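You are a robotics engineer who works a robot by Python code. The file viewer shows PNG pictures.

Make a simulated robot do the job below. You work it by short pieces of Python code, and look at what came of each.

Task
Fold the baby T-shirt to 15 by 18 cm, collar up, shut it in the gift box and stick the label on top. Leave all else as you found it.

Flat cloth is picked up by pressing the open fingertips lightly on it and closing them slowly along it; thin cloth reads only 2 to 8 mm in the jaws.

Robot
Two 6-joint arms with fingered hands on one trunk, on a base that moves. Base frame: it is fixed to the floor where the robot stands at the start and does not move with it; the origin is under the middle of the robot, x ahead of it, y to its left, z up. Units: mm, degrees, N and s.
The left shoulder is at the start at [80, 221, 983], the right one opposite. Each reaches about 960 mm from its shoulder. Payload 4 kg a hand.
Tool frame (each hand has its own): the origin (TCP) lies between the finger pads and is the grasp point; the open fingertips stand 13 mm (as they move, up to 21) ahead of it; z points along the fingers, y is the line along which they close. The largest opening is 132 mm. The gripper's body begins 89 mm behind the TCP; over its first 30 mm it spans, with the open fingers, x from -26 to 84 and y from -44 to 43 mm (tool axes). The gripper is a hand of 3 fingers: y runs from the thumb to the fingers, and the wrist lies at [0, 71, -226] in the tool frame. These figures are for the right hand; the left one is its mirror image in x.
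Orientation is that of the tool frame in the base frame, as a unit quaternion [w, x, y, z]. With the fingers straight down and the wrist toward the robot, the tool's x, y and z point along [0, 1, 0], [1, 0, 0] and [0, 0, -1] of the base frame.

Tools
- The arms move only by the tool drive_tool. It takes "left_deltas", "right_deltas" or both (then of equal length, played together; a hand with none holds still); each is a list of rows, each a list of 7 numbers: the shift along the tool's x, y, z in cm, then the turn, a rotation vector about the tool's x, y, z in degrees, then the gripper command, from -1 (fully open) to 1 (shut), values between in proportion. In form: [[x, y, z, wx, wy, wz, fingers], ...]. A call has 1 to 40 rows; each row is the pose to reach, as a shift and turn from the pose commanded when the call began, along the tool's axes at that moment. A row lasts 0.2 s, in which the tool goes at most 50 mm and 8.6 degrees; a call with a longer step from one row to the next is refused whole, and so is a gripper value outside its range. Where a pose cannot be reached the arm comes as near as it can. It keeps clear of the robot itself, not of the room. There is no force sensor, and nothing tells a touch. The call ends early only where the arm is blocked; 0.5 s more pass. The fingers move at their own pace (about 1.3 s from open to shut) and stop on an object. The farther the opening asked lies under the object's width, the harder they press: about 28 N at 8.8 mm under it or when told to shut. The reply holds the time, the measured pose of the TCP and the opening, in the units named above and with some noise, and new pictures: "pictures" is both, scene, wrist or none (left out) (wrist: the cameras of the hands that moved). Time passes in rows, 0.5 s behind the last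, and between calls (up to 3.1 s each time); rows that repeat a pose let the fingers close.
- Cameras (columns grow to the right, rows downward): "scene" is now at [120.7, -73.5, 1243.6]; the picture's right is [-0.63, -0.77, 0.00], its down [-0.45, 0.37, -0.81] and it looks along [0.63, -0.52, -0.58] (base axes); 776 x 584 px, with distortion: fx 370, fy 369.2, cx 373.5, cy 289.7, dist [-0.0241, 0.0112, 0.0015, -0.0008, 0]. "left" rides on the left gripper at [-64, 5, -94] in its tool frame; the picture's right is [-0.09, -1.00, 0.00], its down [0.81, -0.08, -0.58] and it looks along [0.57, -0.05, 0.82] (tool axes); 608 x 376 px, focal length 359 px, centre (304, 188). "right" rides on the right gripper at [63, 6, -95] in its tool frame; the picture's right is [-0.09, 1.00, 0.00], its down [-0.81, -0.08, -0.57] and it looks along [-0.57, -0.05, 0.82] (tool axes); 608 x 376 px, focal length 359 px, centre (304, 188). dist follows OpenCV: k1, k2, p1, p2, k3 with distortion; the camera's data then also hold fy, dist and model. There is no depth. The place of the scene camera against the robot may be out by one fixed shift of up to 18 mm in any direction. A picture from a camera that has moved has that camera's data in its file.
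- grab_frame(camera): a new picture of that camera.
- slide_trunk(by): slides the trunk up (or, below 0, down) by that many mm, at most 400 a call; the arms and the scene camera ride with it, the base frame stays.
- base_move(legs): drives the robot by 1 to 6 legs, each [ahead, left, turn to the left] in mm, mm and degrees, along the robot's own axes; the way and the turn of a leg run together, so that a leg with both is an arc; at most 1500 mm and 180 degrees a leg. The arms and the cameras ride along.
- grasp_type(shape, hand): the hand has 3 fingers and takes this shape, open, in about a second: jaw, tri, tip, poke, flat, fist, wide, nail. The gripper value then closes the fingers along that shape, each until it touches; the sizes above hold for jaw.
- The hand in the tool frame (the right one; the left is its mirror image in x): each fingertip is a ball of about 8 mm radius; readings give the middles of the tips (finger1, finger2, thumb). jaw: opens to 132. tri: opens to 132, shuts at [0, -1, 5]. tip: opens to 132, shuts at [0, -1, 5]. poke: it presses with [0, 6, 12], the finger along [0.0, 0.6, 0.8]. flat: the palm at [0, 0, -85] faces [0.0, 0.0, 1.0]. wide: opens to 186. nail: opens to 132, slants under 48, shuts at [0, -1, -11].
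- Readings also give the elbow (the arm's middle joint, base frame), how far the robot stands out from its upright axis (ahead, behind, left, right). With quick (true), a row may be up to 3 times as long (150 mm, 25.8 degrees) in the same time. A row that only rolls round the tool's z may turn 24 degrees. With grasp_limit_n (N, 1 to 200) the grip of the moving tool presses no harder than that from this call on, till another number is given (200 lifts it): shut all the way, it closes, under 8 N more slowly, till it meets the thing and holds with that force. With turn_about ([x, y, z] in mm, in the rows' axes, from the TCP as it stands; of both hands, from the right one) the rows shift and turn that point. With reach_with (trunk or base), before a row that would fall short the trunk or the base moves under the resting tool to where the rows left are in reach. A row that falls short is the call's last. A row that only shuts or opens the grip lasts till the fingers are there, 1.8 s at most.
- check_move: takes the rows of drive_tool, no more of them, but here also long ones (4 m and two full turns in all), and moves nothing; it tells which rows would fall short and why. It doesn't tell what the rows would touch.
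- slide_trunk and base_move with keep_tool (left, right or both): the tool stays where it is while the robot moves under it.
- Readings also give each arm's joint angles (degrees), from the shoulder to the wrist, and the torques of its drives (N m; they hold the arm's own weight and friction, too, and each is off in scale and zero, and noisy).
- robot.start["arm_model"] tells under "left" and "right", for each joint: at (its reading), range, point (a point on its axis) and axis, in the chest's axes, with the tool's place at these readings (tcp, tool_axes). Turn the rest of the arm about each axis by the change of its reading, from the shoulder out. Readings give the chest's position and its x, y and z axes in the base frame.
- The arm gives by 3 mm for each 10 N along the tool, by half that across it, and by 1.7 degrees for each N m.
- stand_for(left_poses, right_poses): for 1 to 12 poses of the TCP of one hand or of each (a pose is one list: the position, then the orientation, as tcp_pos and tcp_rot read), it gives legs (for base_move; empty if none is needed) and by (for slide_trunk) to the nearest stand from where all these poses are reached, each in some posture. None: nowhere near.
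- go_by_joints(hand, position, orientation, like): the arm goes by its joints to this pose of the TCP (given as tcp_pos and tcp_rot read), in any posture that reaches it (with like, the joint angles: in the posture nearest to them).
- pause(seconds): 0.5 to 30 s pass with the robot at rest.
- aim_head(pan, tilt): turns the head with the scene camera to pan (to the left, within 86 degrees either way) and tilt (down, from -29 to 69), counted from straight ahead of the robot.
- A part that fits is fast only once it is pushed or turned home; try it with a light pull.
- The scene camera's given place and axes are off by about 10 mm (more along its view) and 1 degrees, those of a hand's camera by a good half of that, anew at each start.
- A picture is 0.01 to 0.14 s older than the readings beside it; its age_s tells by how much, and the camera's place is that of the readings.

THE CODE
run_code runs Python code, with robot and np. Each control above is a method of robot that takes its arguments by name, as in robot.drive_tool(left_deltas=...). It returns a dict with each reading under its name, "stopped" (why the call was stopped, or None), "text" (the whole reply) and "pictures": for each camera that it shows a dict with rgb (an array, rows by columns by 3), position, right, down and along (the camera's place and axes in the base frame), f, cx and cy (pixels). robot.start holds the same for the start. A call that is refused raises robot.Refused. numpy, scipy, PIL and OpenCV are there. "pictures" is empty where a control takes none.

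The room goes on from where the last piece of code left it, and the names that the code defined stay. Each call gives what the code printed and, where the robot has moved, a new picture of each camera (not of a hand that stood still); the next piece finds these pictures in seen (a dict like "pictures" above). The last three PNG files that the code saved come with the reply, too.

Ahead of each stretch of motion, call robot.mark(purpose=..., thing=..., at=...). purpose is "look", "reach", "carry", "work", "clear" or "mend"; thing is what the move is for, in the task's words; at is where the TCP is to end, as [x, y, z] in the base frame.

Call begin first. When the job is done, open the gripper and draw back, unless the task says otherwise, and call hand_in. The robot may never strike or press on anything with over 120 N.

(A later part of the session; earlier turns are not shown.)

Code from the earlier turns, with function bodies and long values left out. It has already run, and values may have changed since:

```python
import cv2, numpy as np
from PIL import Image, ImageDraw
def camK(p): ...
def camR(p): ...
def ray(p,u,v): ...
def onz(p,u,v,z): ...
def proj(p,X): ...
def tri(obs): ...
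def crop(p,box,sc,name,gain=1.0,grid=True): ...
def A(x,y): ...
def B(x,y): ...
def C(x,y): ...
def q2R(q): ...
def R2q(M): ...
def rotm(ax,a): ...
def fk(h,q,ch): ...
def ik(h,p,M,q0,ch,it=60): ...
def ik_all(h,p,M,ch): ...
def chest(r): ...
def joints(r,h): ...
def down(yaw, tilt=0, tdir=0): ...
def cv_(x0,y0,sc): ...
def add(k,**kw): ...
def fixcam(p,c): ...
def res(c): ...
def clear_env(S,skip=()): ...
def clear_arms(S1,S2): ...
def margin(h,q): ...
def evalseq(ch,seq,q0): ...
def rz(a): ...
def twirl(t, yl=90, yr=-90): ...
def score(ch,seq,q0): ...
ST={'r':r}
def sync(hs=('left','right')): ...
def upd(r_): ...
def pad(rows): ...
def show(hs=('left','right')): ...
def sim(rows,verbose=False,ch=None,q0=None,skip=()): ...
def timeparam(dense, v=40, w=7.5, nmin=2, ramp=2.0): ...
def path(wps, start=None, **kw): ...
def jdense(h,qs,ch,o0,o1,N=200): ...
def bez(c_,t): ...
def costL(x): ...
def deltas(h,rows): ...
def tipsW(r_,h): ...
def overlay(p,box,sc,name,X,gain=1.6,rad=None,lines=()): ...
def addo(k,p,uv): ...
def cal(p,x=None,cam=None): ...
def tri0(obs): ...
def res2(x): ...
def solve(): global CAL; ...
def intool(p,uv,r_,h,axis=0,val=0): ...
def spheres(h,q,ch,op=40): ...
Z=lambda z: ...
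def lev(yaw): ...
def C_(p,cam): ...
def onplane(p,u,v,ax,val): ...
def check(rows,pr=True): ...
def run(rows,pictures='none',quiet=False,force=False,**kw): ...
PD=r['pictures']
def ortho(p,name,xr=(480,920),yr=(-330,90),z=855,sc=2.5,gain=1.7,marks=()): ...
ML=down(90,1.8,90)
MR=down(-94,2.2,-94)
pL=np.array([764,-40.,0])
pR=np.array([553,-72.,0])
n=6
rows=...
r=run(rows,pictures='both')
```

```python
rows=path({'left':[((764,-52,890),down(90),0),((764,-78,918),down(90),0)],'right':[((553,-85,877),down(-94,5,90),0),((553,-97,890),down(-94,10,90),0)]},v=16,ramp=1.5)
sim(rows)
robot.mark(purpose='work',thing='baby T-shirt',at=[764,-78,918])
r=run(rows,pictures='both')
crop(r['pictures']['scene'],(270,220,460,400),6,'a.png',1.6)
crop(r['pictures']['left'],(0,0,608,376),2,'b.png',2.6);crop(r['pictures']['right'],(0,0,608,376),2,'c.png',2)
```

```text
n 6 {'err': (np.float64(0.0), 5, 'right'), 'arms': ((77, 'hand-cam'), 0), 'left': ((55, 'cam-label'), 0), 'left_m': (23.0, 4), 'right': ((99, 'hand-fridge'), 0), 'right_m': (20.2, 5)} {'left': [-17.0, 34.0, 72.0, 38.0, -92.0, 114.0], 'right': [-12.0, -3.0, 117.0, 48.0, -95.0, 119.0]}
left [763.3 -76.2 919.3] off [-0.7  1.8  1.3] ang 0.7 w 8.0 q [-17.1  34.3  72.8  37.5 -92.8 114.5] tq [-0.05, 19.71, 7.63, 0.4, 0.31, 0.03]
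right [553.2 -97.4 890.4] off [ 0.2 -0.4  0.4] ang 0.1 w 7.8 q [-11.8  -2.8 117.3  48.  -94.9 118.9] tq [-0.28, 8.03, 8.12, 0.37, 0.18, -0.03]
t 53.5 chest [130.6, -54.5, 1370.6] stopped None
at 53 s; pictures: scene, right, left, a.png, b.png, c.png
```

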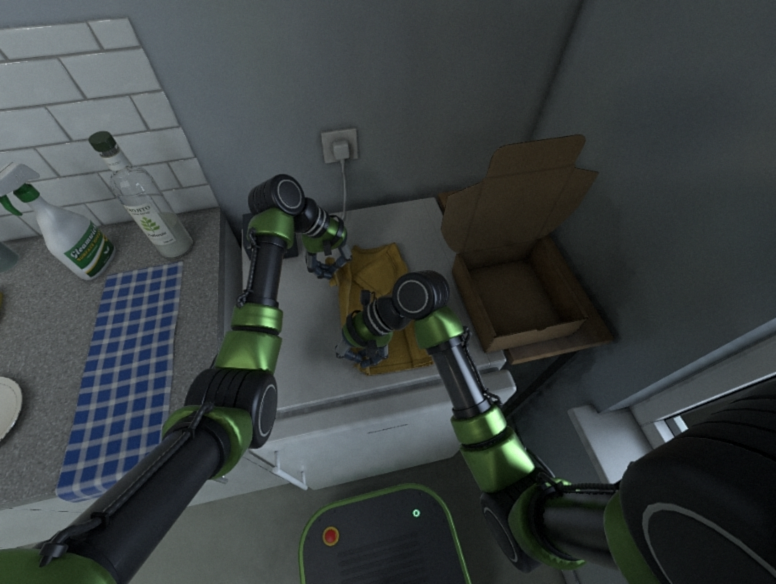

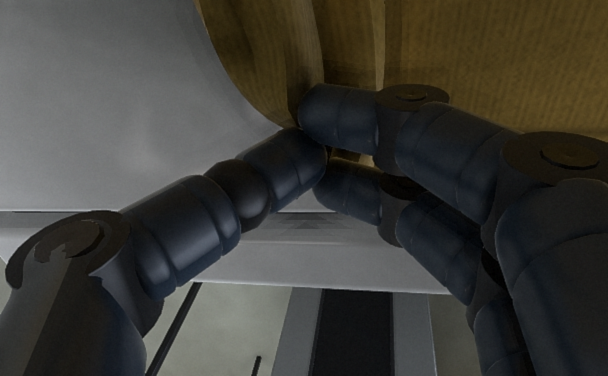

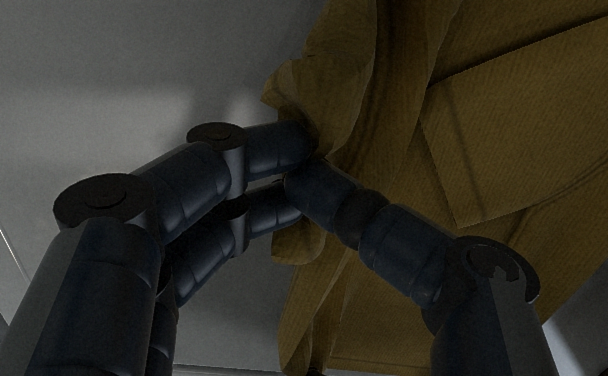

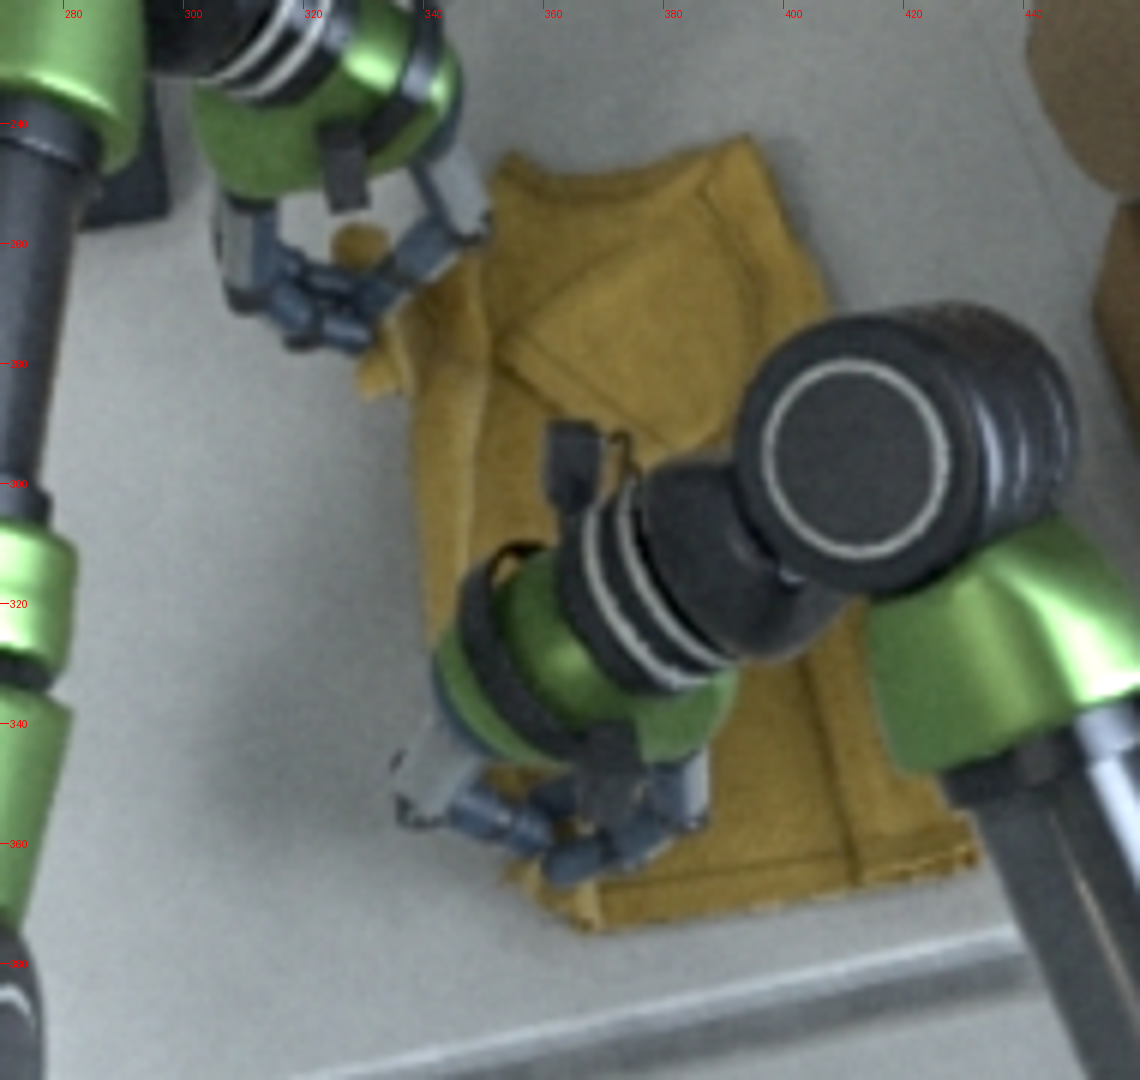

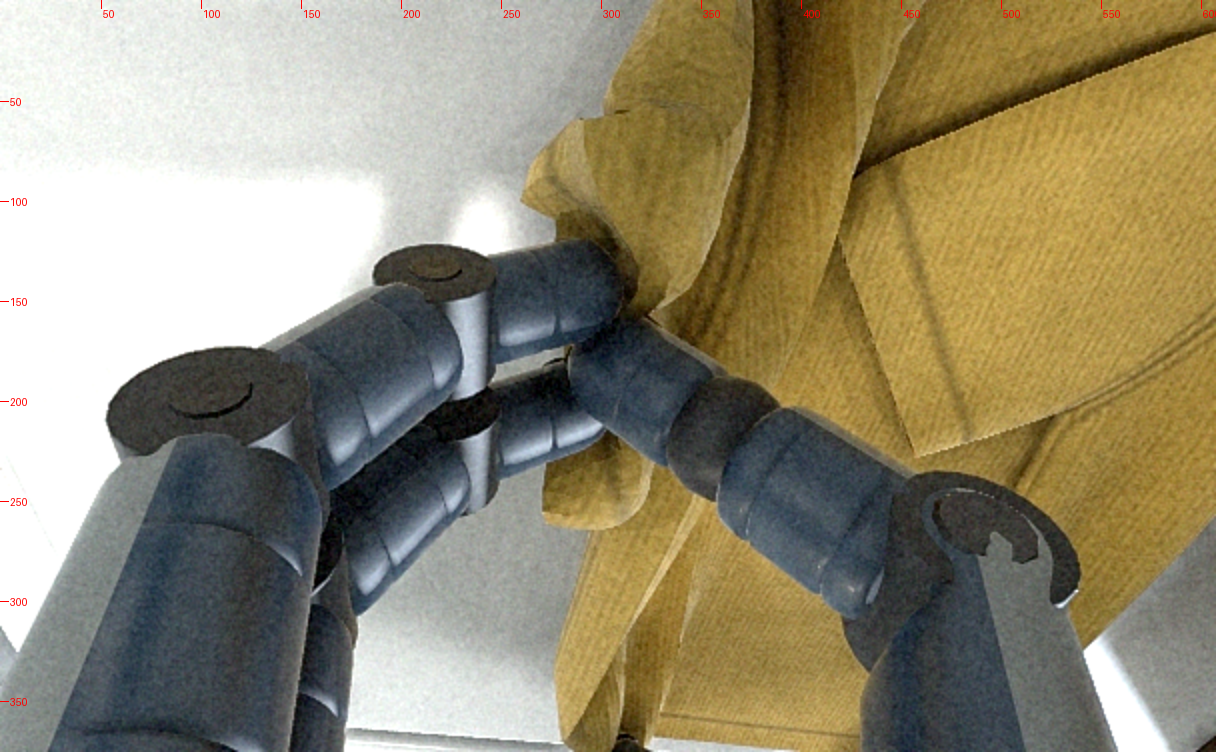

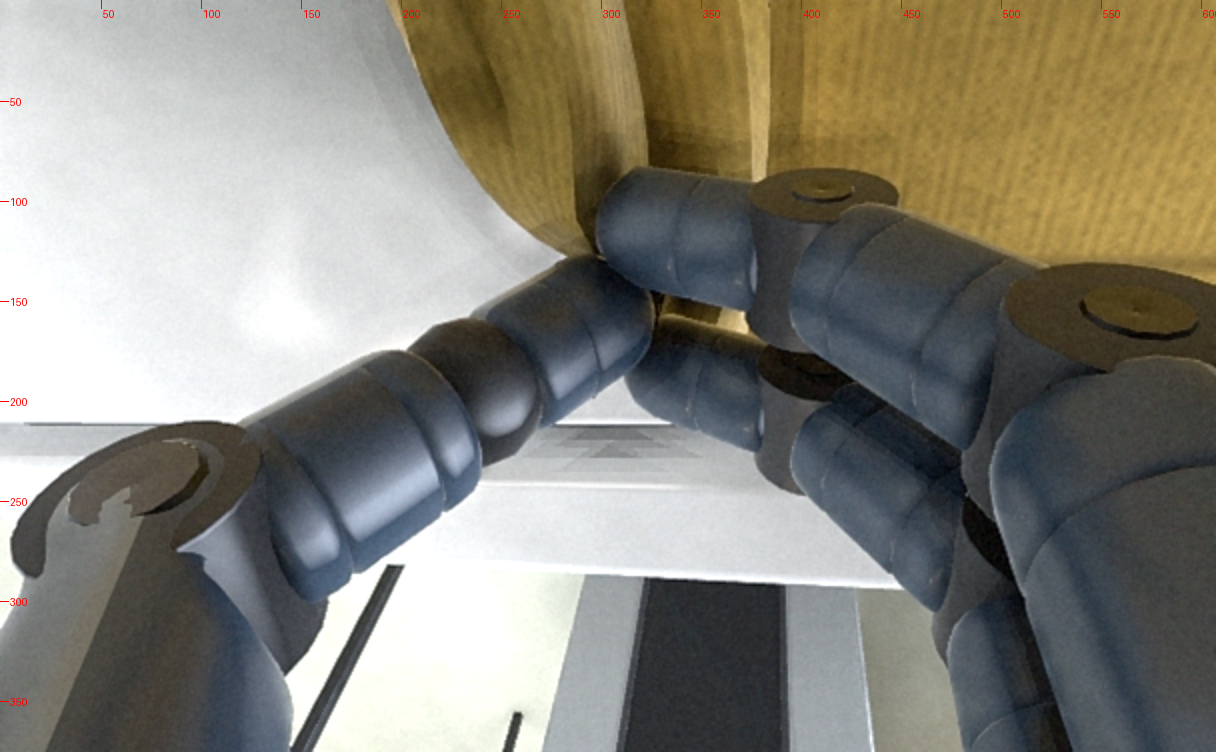

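```python
rows=path({'left':[((763,-120,927),down(90),0),((762,-160,908),down(90,3,90),0),((761,-184,884),down(90,6,90),0)],'right':[((552,-113,894),down(-94,18,90),0),((551,-130,888),down(-94,25,90),0),((550,-141,879),down(-94,30,90),0)]},v=16,ramp=1.5)
sim(rows)
robot.mark(purpose='work',thing='baby T-shirt',at=[761,-184,884])
r=run(rows,pictures='both'); PE=r['pictures']
ortho(PE['scene'],'a.png',z=858,yr=(-310,-30))
crop(r['pictures']['left'],(0,0,608,376),2,'b.png',2.6);crop(r['pictures']['right'],(0,0,608,376),2,'c.png',2)
```

```text
n 10 {'err': (np.float64(0.0), 9, 'right'), 'arms': ((75, 'hand-cam'), 9), 'left': ((72, 'hand-wings'), 9), 'left_m': (23.1, 0), 'right': ((68, 'fore-boxL'), 9), 'right_m': (16.6, 9)} {'left': [-29.0, 43.0, 52.0, 30.0, -79.0, 117.0], 'right': [7.0, -6.0, 110.0, 71.0, -98.0, 104.0]}
left [ 760.2 -181.9  884.7] off [-0.8  2.1  0.7] ang 0.3 w 8.0 q [-28.4  42.8  53.1  30.  -79.3 117.6] tq [-0.11, 21.93, 7.4, 0.39, 0.35, -0.05]
right [ 550.5 -141.2  878.9] off [ 0.5 -0.2 -0.1] ang 0.2 w 7.7 q [  6.4  -6.2 110.3  71.2 -98.2 104. ] tq [0.17, 8.4, 7.95, 0.59, 0.13, 0.12]
t 56.0 chest [130.5, -55.1, 1370.6] stopped None
at 56 s; pictures: scene, right, left, a.png, b.png, c.png
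```

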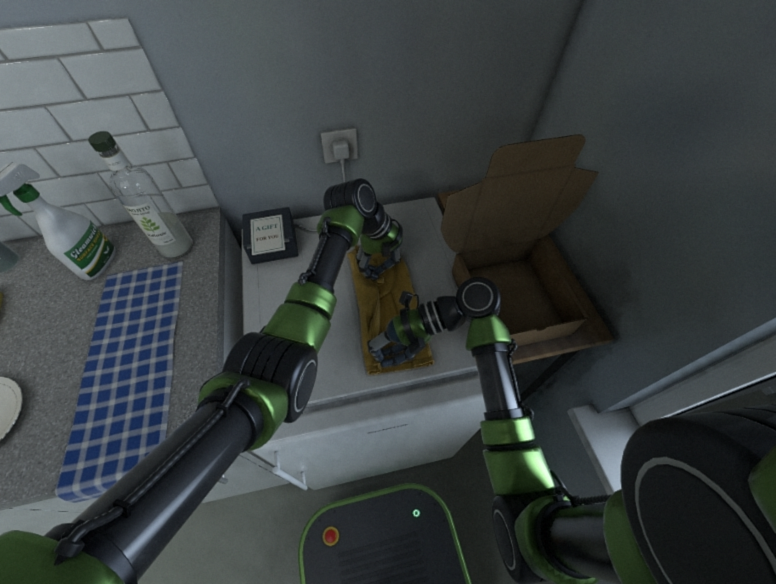

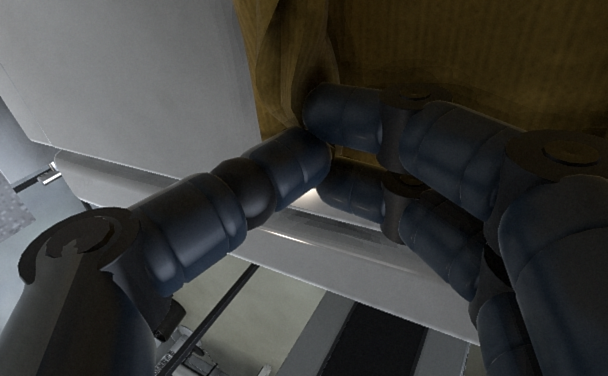

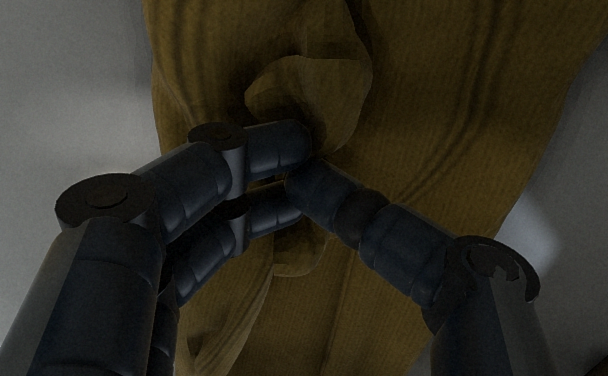

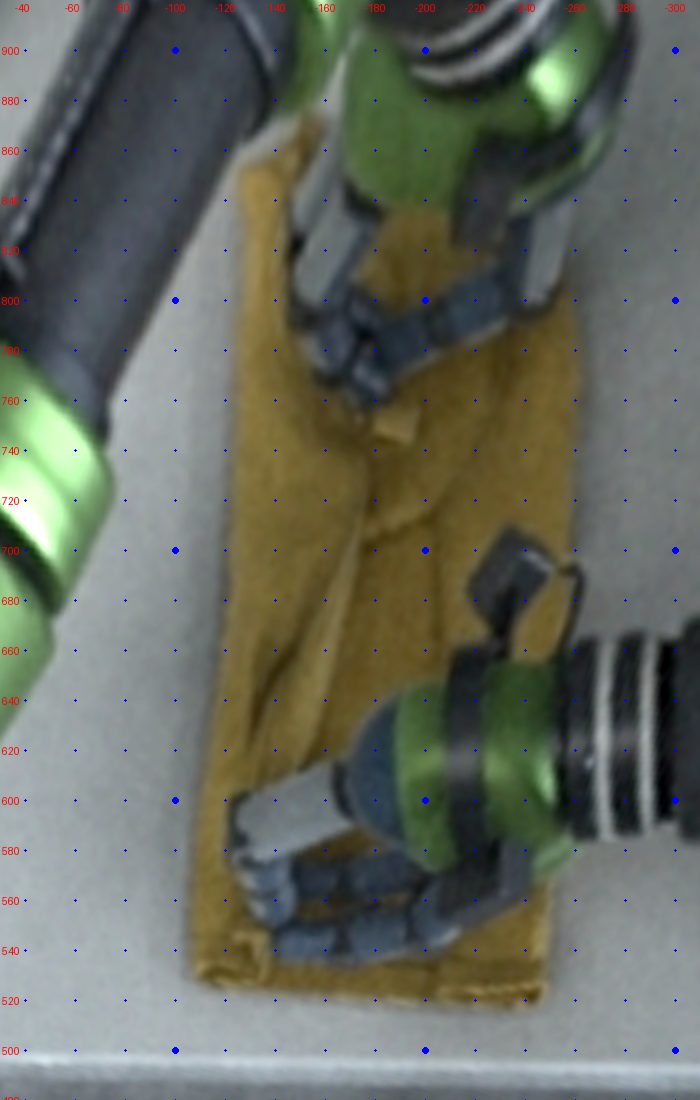

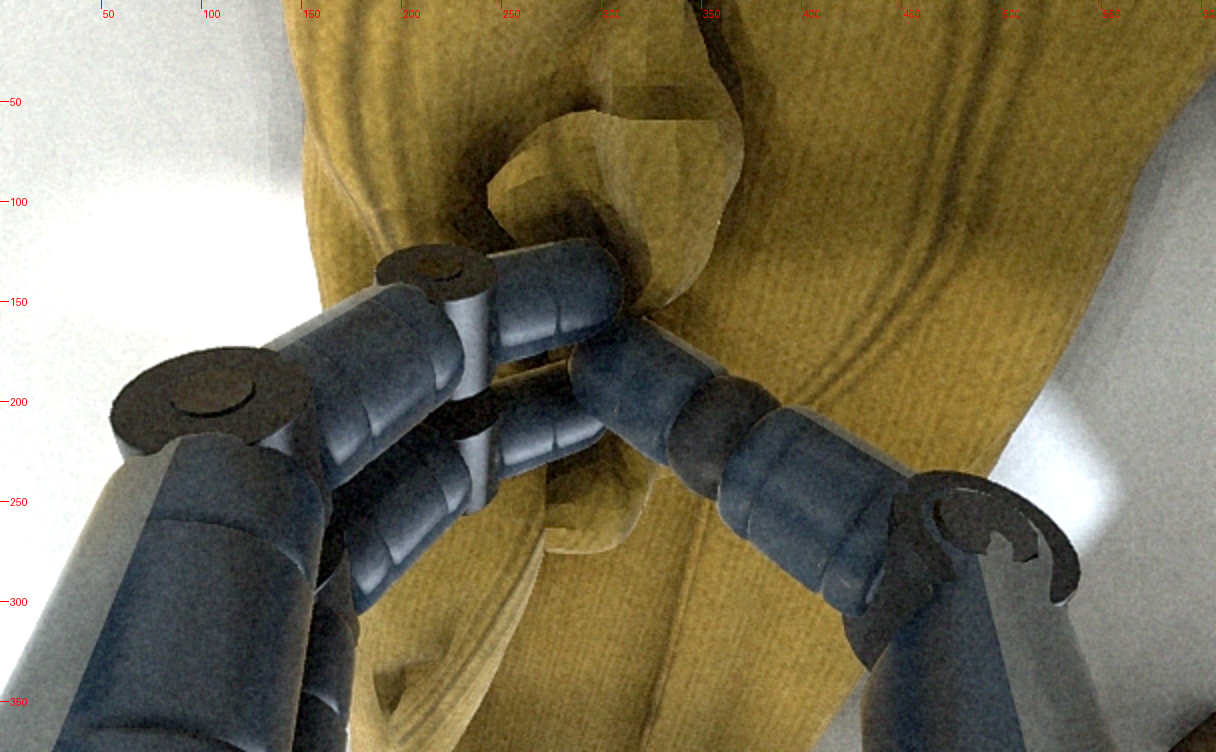

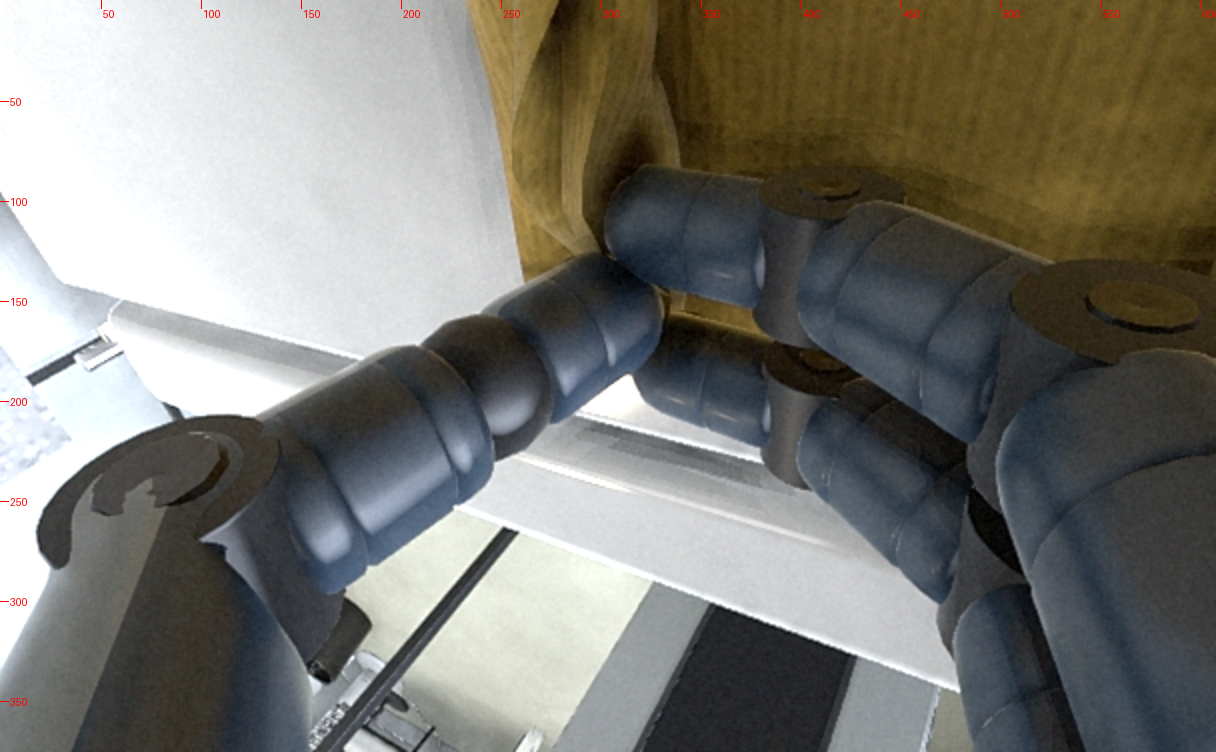

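```python
ML=down(90,6,90); MR=down(-94,30,90)
V=lambda *a:np.array(a,float)
rows={'left':[(V(761,-179,881),ML,0),(V(761,-173,879),ML,0),(V(761,-169,878),ML,0)],'right':[(V(550,-138,878),MR,0),(V(550,-135,877),MR,0),(V(550,-133,876),MR,0)]}
robot.mark(purpose='work',thing='baby T-shirt',at=[761,-169,878])
r=run(rows,pictures='scene')
ortho(r['pictures']['scene'],'a.png',z=858,yr=(-310,-30))
```

```text
left [ 759.5 -167.5  879.4] off [-1.5  1.5  1.4] ang 0.6 w 8.0 q [-27.3  41.5  54.6  30.1 -80.4 116.9] tq [0.42, 20.74, 7.81, 0.36, 0.18, 0.01]
right [ 550.4 -133.7  876.2] off [ 0.4 -0.7  0.2] ang 0.2 w 7.7 q [  5.1  -6.4 110.   70.9 -96.8 104. ] tq [-0.71, 7.12, 7.74, 0.58, 0.17, 0.07]
t 57.6 chest [130.4, -55.1, 1370.6] stopped None
at 58 s; pictures: scene, right, left, a.png
```

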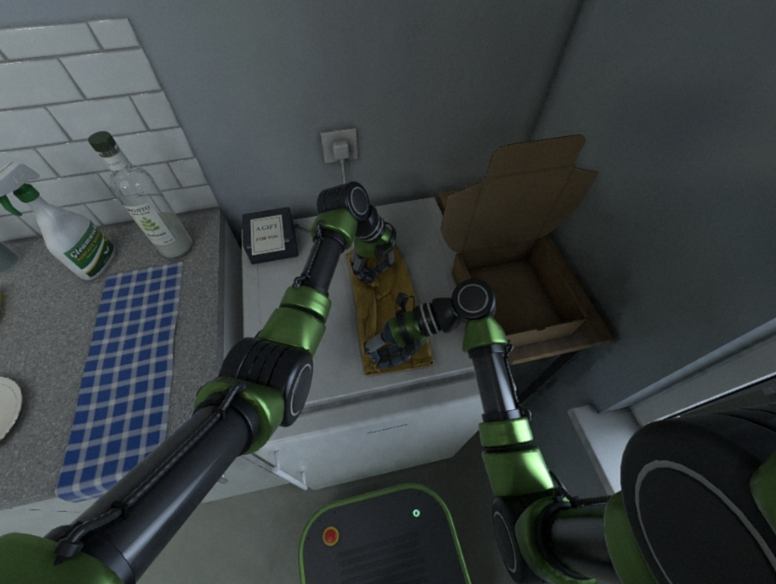

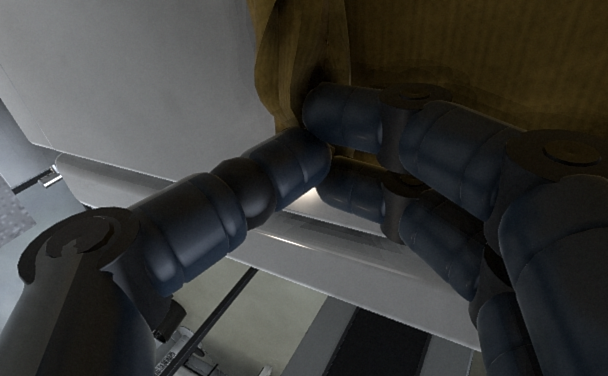

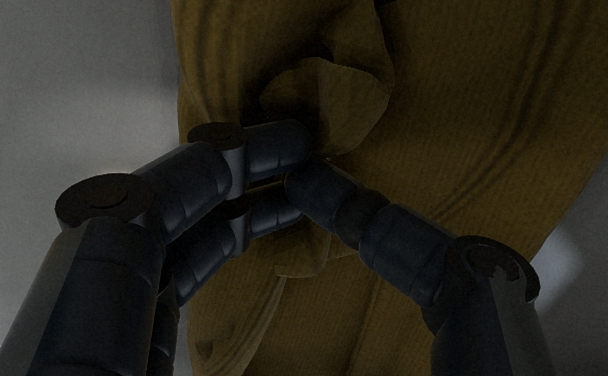

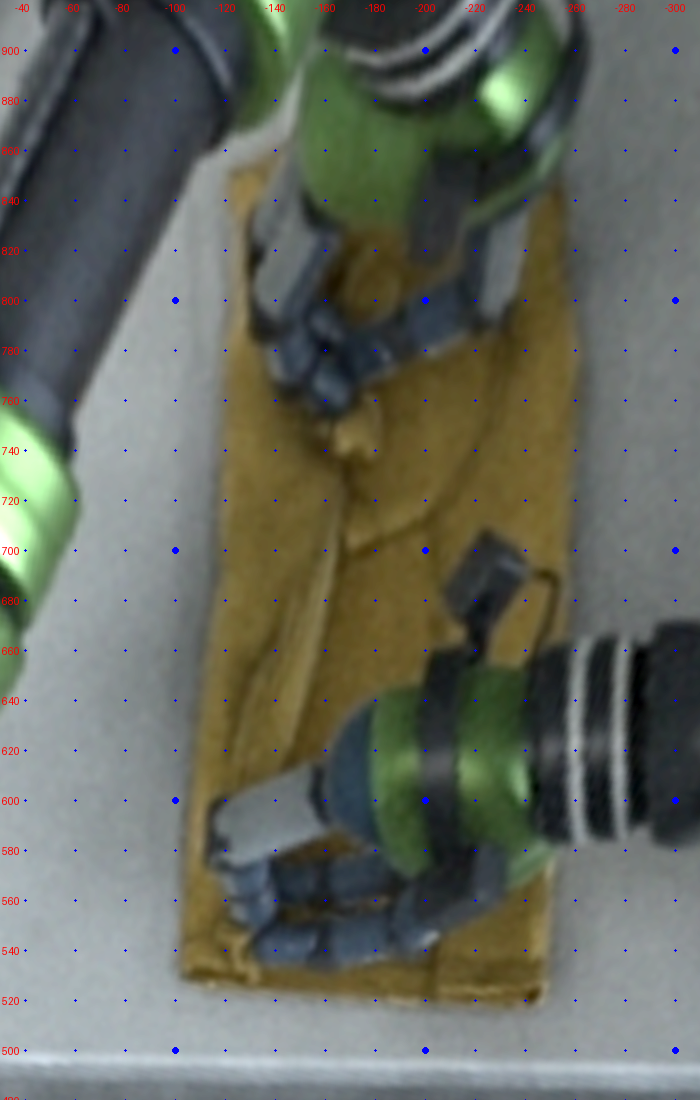

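```python
def ori(yaw,ta=0,tb=0):
    # ta: lean about the closing line (fingers go toward tool +x); tb: lean toward the fingers' side
    return down(yaw)@rotm([0,1,0],np.radians(ta))@rotm([1,0,0],np.radians(-tb))
print(ori(90,0,1.2)[:,2],down(90,1.2,90)[:,2])
ch=chest(ST['r']); out=[]
for yl in(115,130,145):
 for tl in(0,6,12):
  for yr in(-160,-150,-140):
   for tr_ in(0,5,10):
    q={};S={};ok=True
    for h,p,M in(('left',(832,-140,868),ori(yl,tl,1.2)),('right',(836,-237,868),ori(yr,tr_,1.2))):
        q[h],e=ik(h,V(*p),M,[0,40,60,20,-70,150],ch); S[h]=spheres(h,q[h],ch,30); ok&=e<1 and q[h][2]>22
    if ok: out.append((min(clear_env(S['right'])[0],clear_arms(S['left'],S['right'])[0]),yl,tl,yr,tr_,clear_env(S['right']),clear_arms(S['left'],S['right']),q['left'].round().tolist(),q['right'].round().tolist()))
for o in sorted(out,key=lambda o:-o[0])[:8]: print(o)
print(len(out))
```

```text
[ 0.  0. -1.] [ 0.  0. -1.]
(10, 145, 12, -150, 5, (10, 'fore-wings'), (11, 'hand-hand'), [-21.0, 46.0, 42.0, 22.0, -54.0, 163.0], [-3.0, 30.0, 72.0, 15.0, -65.0, 149.0])
(8, 130, 12, -160, 5, (20, 'fore-wings'), (8, 'hand-hand'), [-20.0, 53.0, 29.0, 33.0, -56.0, 142.0], [-4.0, 30.0, 72.0, 7.0, -63.0, 161.0])
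(8, 130, 12, -150, 5, (10, 'fore-wings'), (8, 'finger-finger'), [-20.0, 53.0, 29.0, 33.0, -56.0, 142.0], [-3.0, 30.0, 72.0, 15.0, -65.0, 149.0])
(6, 145, 12, -160, 5, (20, 'fore-wings'), (6, 'hand-hand'), [-21.0, 46.0, 42.0, 22.0, -54.0, 163.0], [-4.0, 30.0, 72.0, 7.0, -63.0, 161.0])
(6, 145, 12, -140, 10, (10, 'fore-wings'), (6, 'hand-hand'), [-21.0, 46.0, 42.0, 22.0, -54.0, 163.0], [-3.0, 28.0, 74.0, 17.0, -66.0, 137.0])
(5, 115, 6, -160, 0, (5, 'fore-wings'), (6, 'hand-hand'), [-21.0, 55.0, 27.0, 35.0, -59.0, 126.0], [-2.0, 31.0, 70.0, 13.0, -64.0, 160.0])
(5, 130, 6, -160, 0, (5, 'fore-wings'), (9, 'hand-hand'), [-22.0, 48.0, 39.0, 26.0, -56.0, 145.0], [-2.0, 31.0, 70.0, 13.0, -64.0, 160.0])
(5, 130, 12, -160, 0, (5, 'fore-wings'), (17, 'hand-hand'), [-20.0, 53.0, 29.0, 33.0, -56.0, 142.0], [-2.0, 31.0, 70.0, 13.0, -64.0, 160.0])
72
at 58 s; pictures: none, as the robot has not moved
```

```python
ML=down(90,6,90)
rows={'left':[(V(761,-172,879),ML,10),(V(761,-178,880),ML,20),(V(761,-188,881),ML,28),(V(761,-202,883),ML,32),(V(762,-216,889),down(92,4,90),32),(V(763,-224,905),down(95,2,90),32)],
 'right':[(V(550,-136,878),down(-94,25,90),10),(V(550,-142,880),down(-94,19,90),20),(V(550,-151,881),down(-94,13,90),28),(V(550,-163,882),down(-94,9,90),32),(V(550,-176,888),down(-95,7,90),32),(V(550,-190,903),down(-98,6,90),32)]}
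st={h:v[-1] for h,v in rows.items()}
r2=path({'left':[((775,-190,950),down(105),32),((800,-110,975),ori(120,4),30)],'right':[((560,-225,945),down(-112,4,90),32),((600,-275,985),down(-135),30)]},start=st,v=40,ramp=1)
rows={h:rows[h]+r2[h] for h in rows}
sim(rows)
robot.mark(purpose='clear',thing='baby T-shirt',at=[800,-110,975])
r=run(rows,pictures='both'); PF=r['pictures']
ortho(PF['scene'],'a.png',z=860,yr=(-310,-30)); ortho(PF['left'],'b.png',z=860,yr=(-310,-30),gain=2.4)
```

```text
n 12 {'err': (np.float64(0.0), 11, 'right'), 'arms': ((71, 'hand-cam'), 1), 'left': ((37, 'finger-wings'), 5), 'left_m': (27.3, 11), 'right': ((65, 'cam-wings'), 11), 'right_m': (9.0, 7)} {'left': [-20.0, 41.0, 71.0, 27.0, -82.0, 145.0], 'right': [8.0, 5.0, 129.0, 32.0, -105.0, 143.0]}
left [ 799.4 -108.3  975.8] off [-0.6  1.7  0.8] ang 0.3 w 29.9 q [-19.7  40.4  71.6  27.1 -82.2 145. ] tq [0.6, 20.55, 7.45, 0.33, 0.51, 0.08]
right [ 600.2 -275.6  985.3] off [ 0.2 -0.6  0.3] ang 0.3 w 30.3 q [   8.     5.3  128.9   32.1 -104.8  143.7] tq [-1.08, 10.53, 7.15, 0.03, 0.54, 0.04]
t 60.6 chest [130.8, -55.2, 1370.6] stopped None
at 61 s; pictures: scene, right, left, a.png, b.png
```

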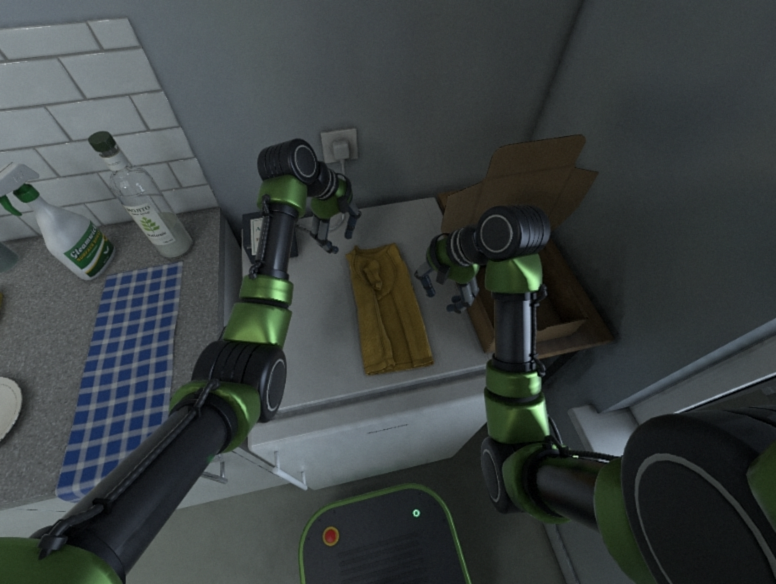

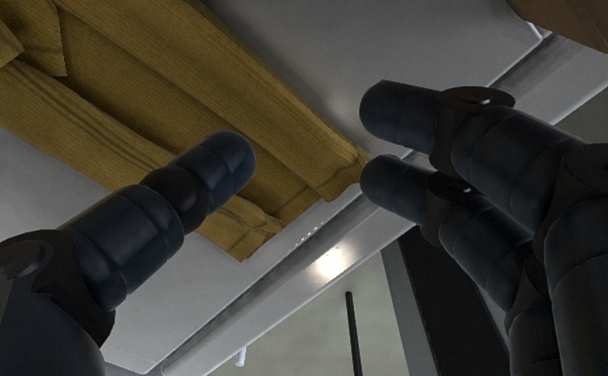

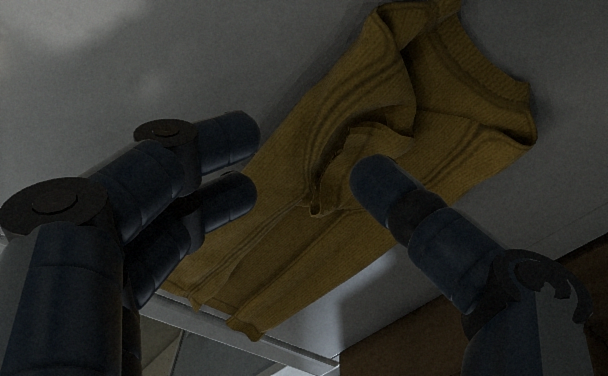

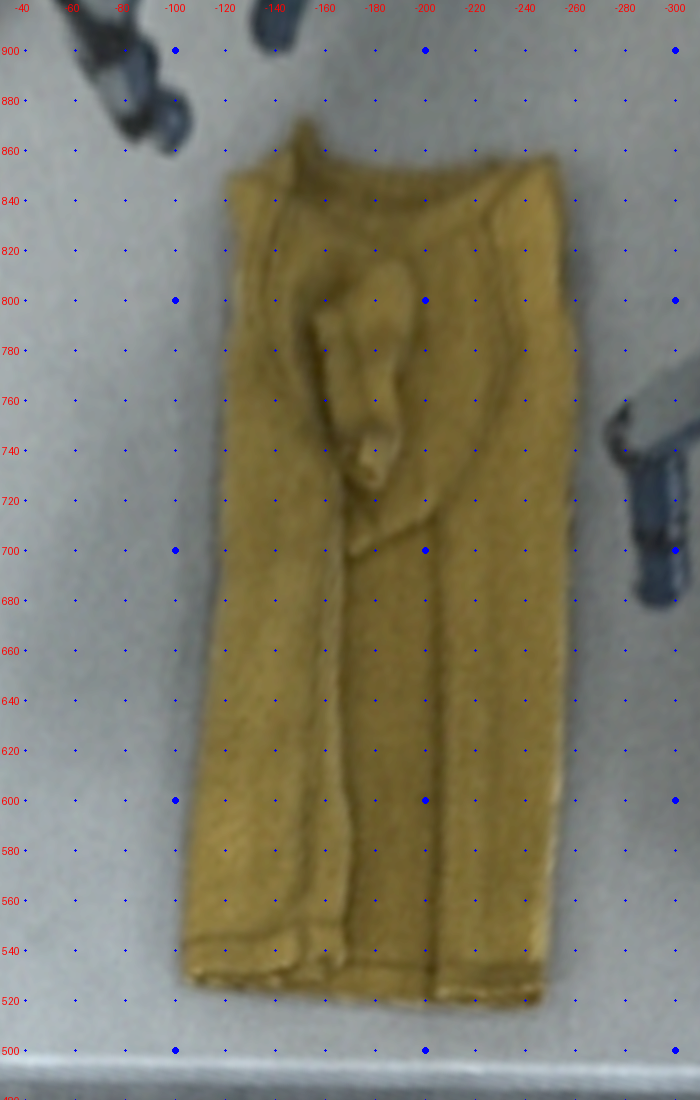

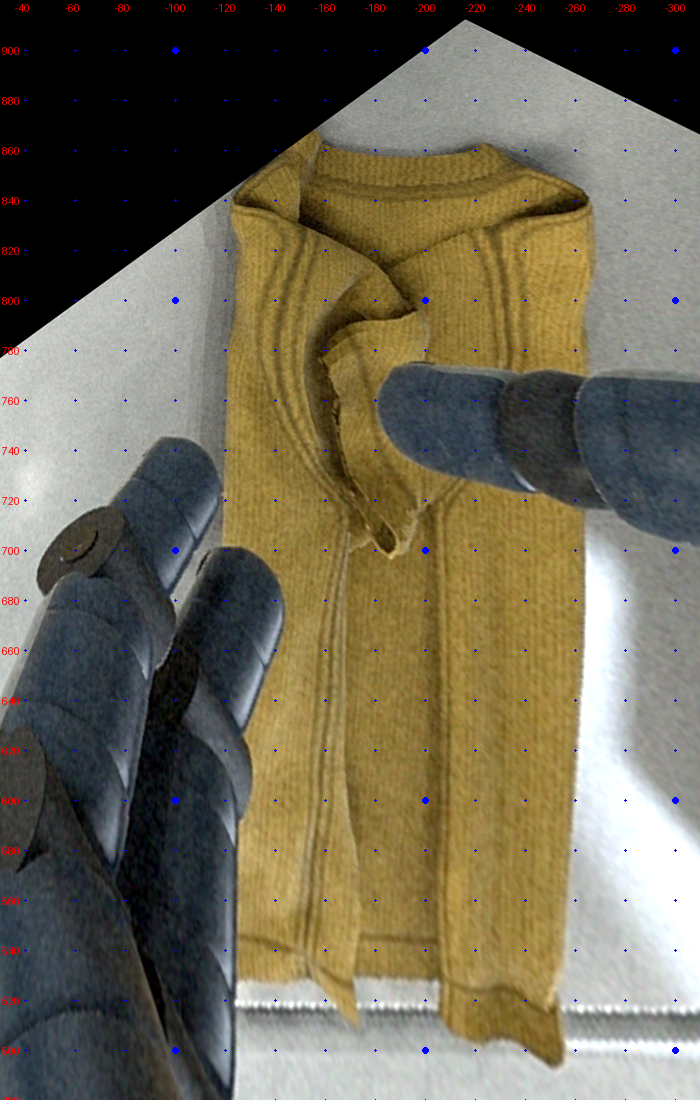

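```python
M=down(98)
rows=path({'left':[((760,-122,915),down(104),8),((752,-138,877),M,0)]},v=35,ramp=1.5)
st={'left':rows['left'][-1]}
r2=path({'left':[((752,-150,874),M,0),((752,-185,877),M,0),((752,-222,875),M,0),((755,-236,884),M,0)]},start=st,v=14,ramp=1)
st={'left':r2['left'][-1]}
r3=path({'left':[((775,-215,935),down(108),10),((822,-130,965),ori(125,6),30)]},start=st,v=40,ramp=1.5)
rows={'left':rows['left']+r2['left']+r3['left']}
sim(rows)
robot.mark(purpose='work',thing='baby T-shirt',at=[755,-236,884])
r=run(rows,pictures='both'); PG=r['pictures']
ortho(PG['scene'],'a.png',z=860,yr=(-310,-30)); ortho(PG['left'],'b.png',z=860,yr=(-310,-30),gain=2.4)
```

```text
n 20 {'err': (np.float64(0.0), 19, 'left'), 'arms': ((55, 'hand-finger'), 12), 'left': ((33, 'hand-wings'), 13), 'left_m': (23.8, 19)} {'left': [-21.0, 45.0, 61.0, 26.0, -75.0, 148.0]}
left [ 821.1 -127.8  965.3] off [-0.9  2.2  0.3] ang 0.4 w 29.8 q [-20.5  44.8  61.6  26.1 -75.6 148.4] tq [0.68, 21.85, 8.13, 0.36, 0.41, 0.0]
t 66.0 chest [131.0, -55.1, 1370.6] stopped None
at 66 s; pictures: scene, left, a.png, b.png
```

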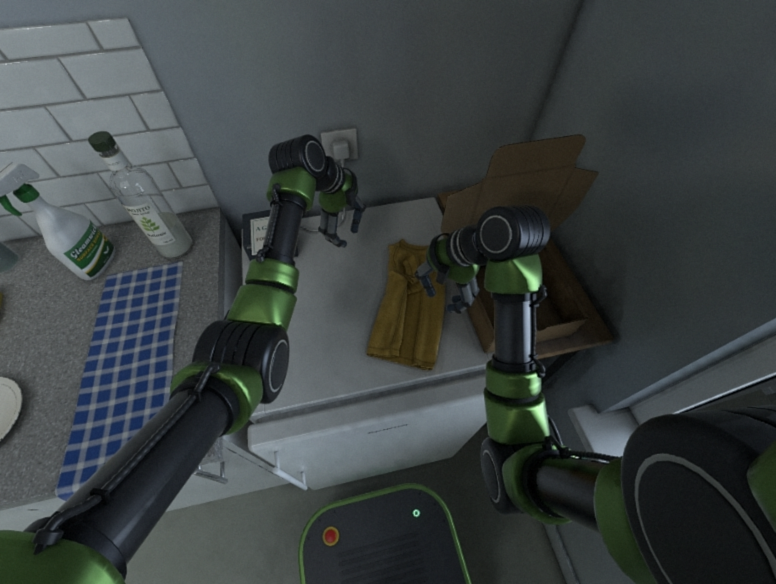

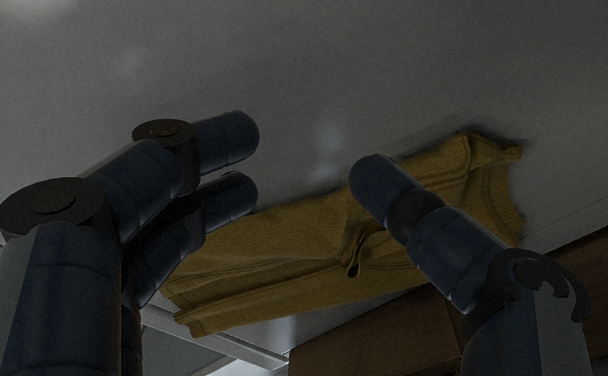

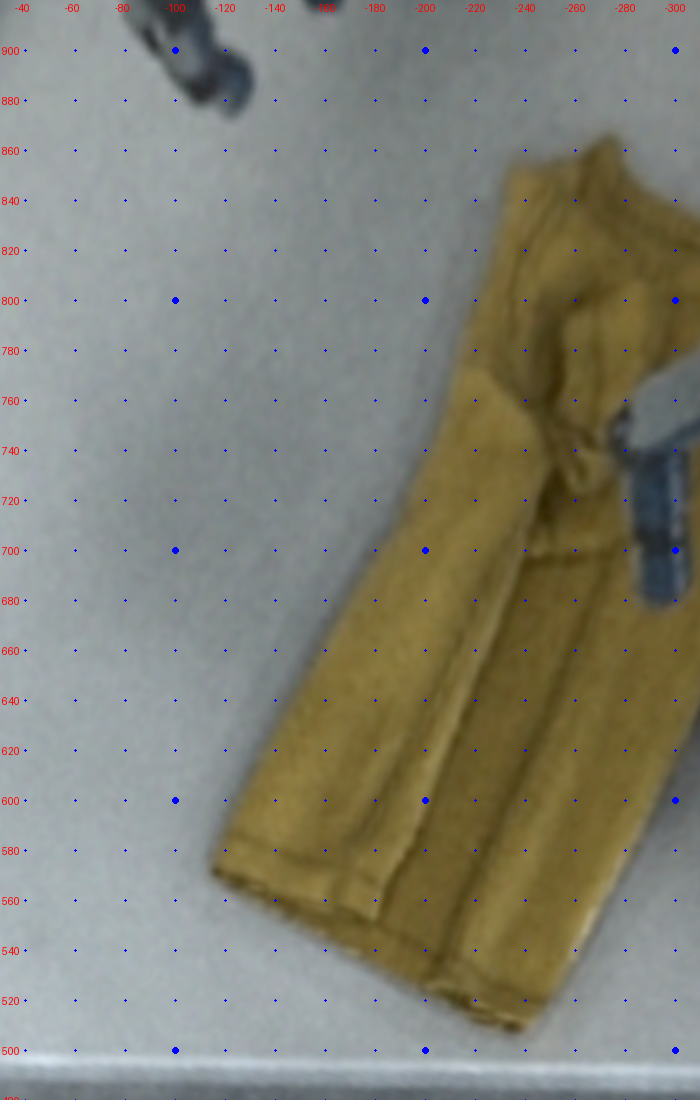

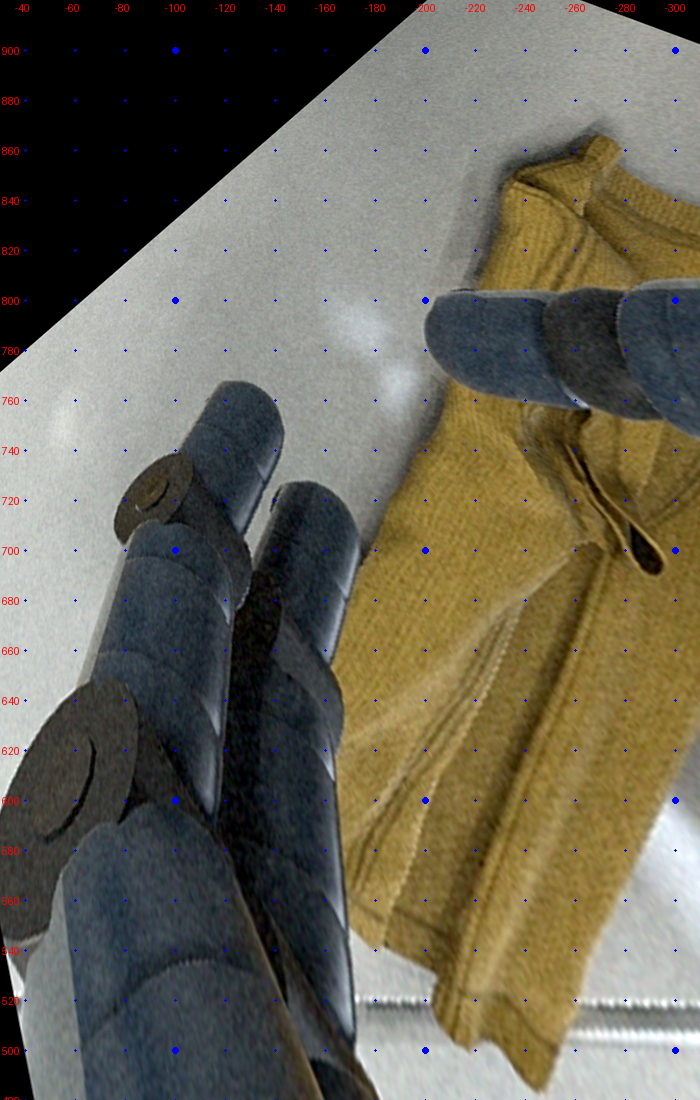

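```python
p0=V(664,-241,0); p1=V(663,-135,0)
M0=ori(-113,0,1.2); M1=ori(-89,0,1.2)
rows=path({'right':[(p0+Z(915)+[-6,-4,0],M0,80),(p0+Z(874),M0,80)],'left':[((830,-100,968),ori(125,6),26),((838,-70,968),ori(125,6),24)]},v=32)
rows['right']+=[(p0+Z(869),M0,80),(p0+Z(868),M0,80)]; rows,_=pad(rows)
r2=path({'right':[(p1+Z(868),M1,80)]},start={'right':rows['right'][-1]},v=14,w=4,ramp=2)
rows['right']+=r2['right']
sim(rows)
robot.mark(purpose='mend',thing='baby T-shirt',at=[663,-135,868])
r=run(rows,pictures='both'); PG=r['pictures']
ortho(PG['scene'],'a.png',z=860,yr=(-290,-10)); ortho(PG['left'],'b.png',z=860,yr=(-290,-10),gain=2.4)
```

```text
n 19 {'err': (np.float64(0.0), 18, 'right'), 'arms': ((88, 'finger-cam'), 18), 'left': ((59, 'finger-disp'), 6), 'left_m': (23.9, 0), 'right': ((14, 'cam-wings'), 3), 'right_m': (10.7, 0)} {'right': [-10.0, 14.0, 96.0, 39.0, -100.0, 109.0], 'left': [-15.0, 45.0, 62.0, 29.0, -78.0, 144.0]}
right [ 663.3 -135.6  868.5] off [ 0.3 -0.6  0.5] ang 0.2 w 80.1 q [  -9.4   13.8   96.2   39.2 -100.4  109. ] tq [-1.61, 13.63, 6.57, 0.2, 0.09, -0.09]
left [837.3 -67.4 968.6] off [-0.7  2.6  0.6] ang 0.4 w 24.1 q [-14.8  44.3  63.1  28.7 -79.  144. ] tq [0.32, 22.0, 7.93, 0.34, 0.37, 0.06]
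t 70.1 chest [131.3, -54.5, 1370.6] stopped None
at 70 s; pictures: scene, right, left, a.png, b.png
```

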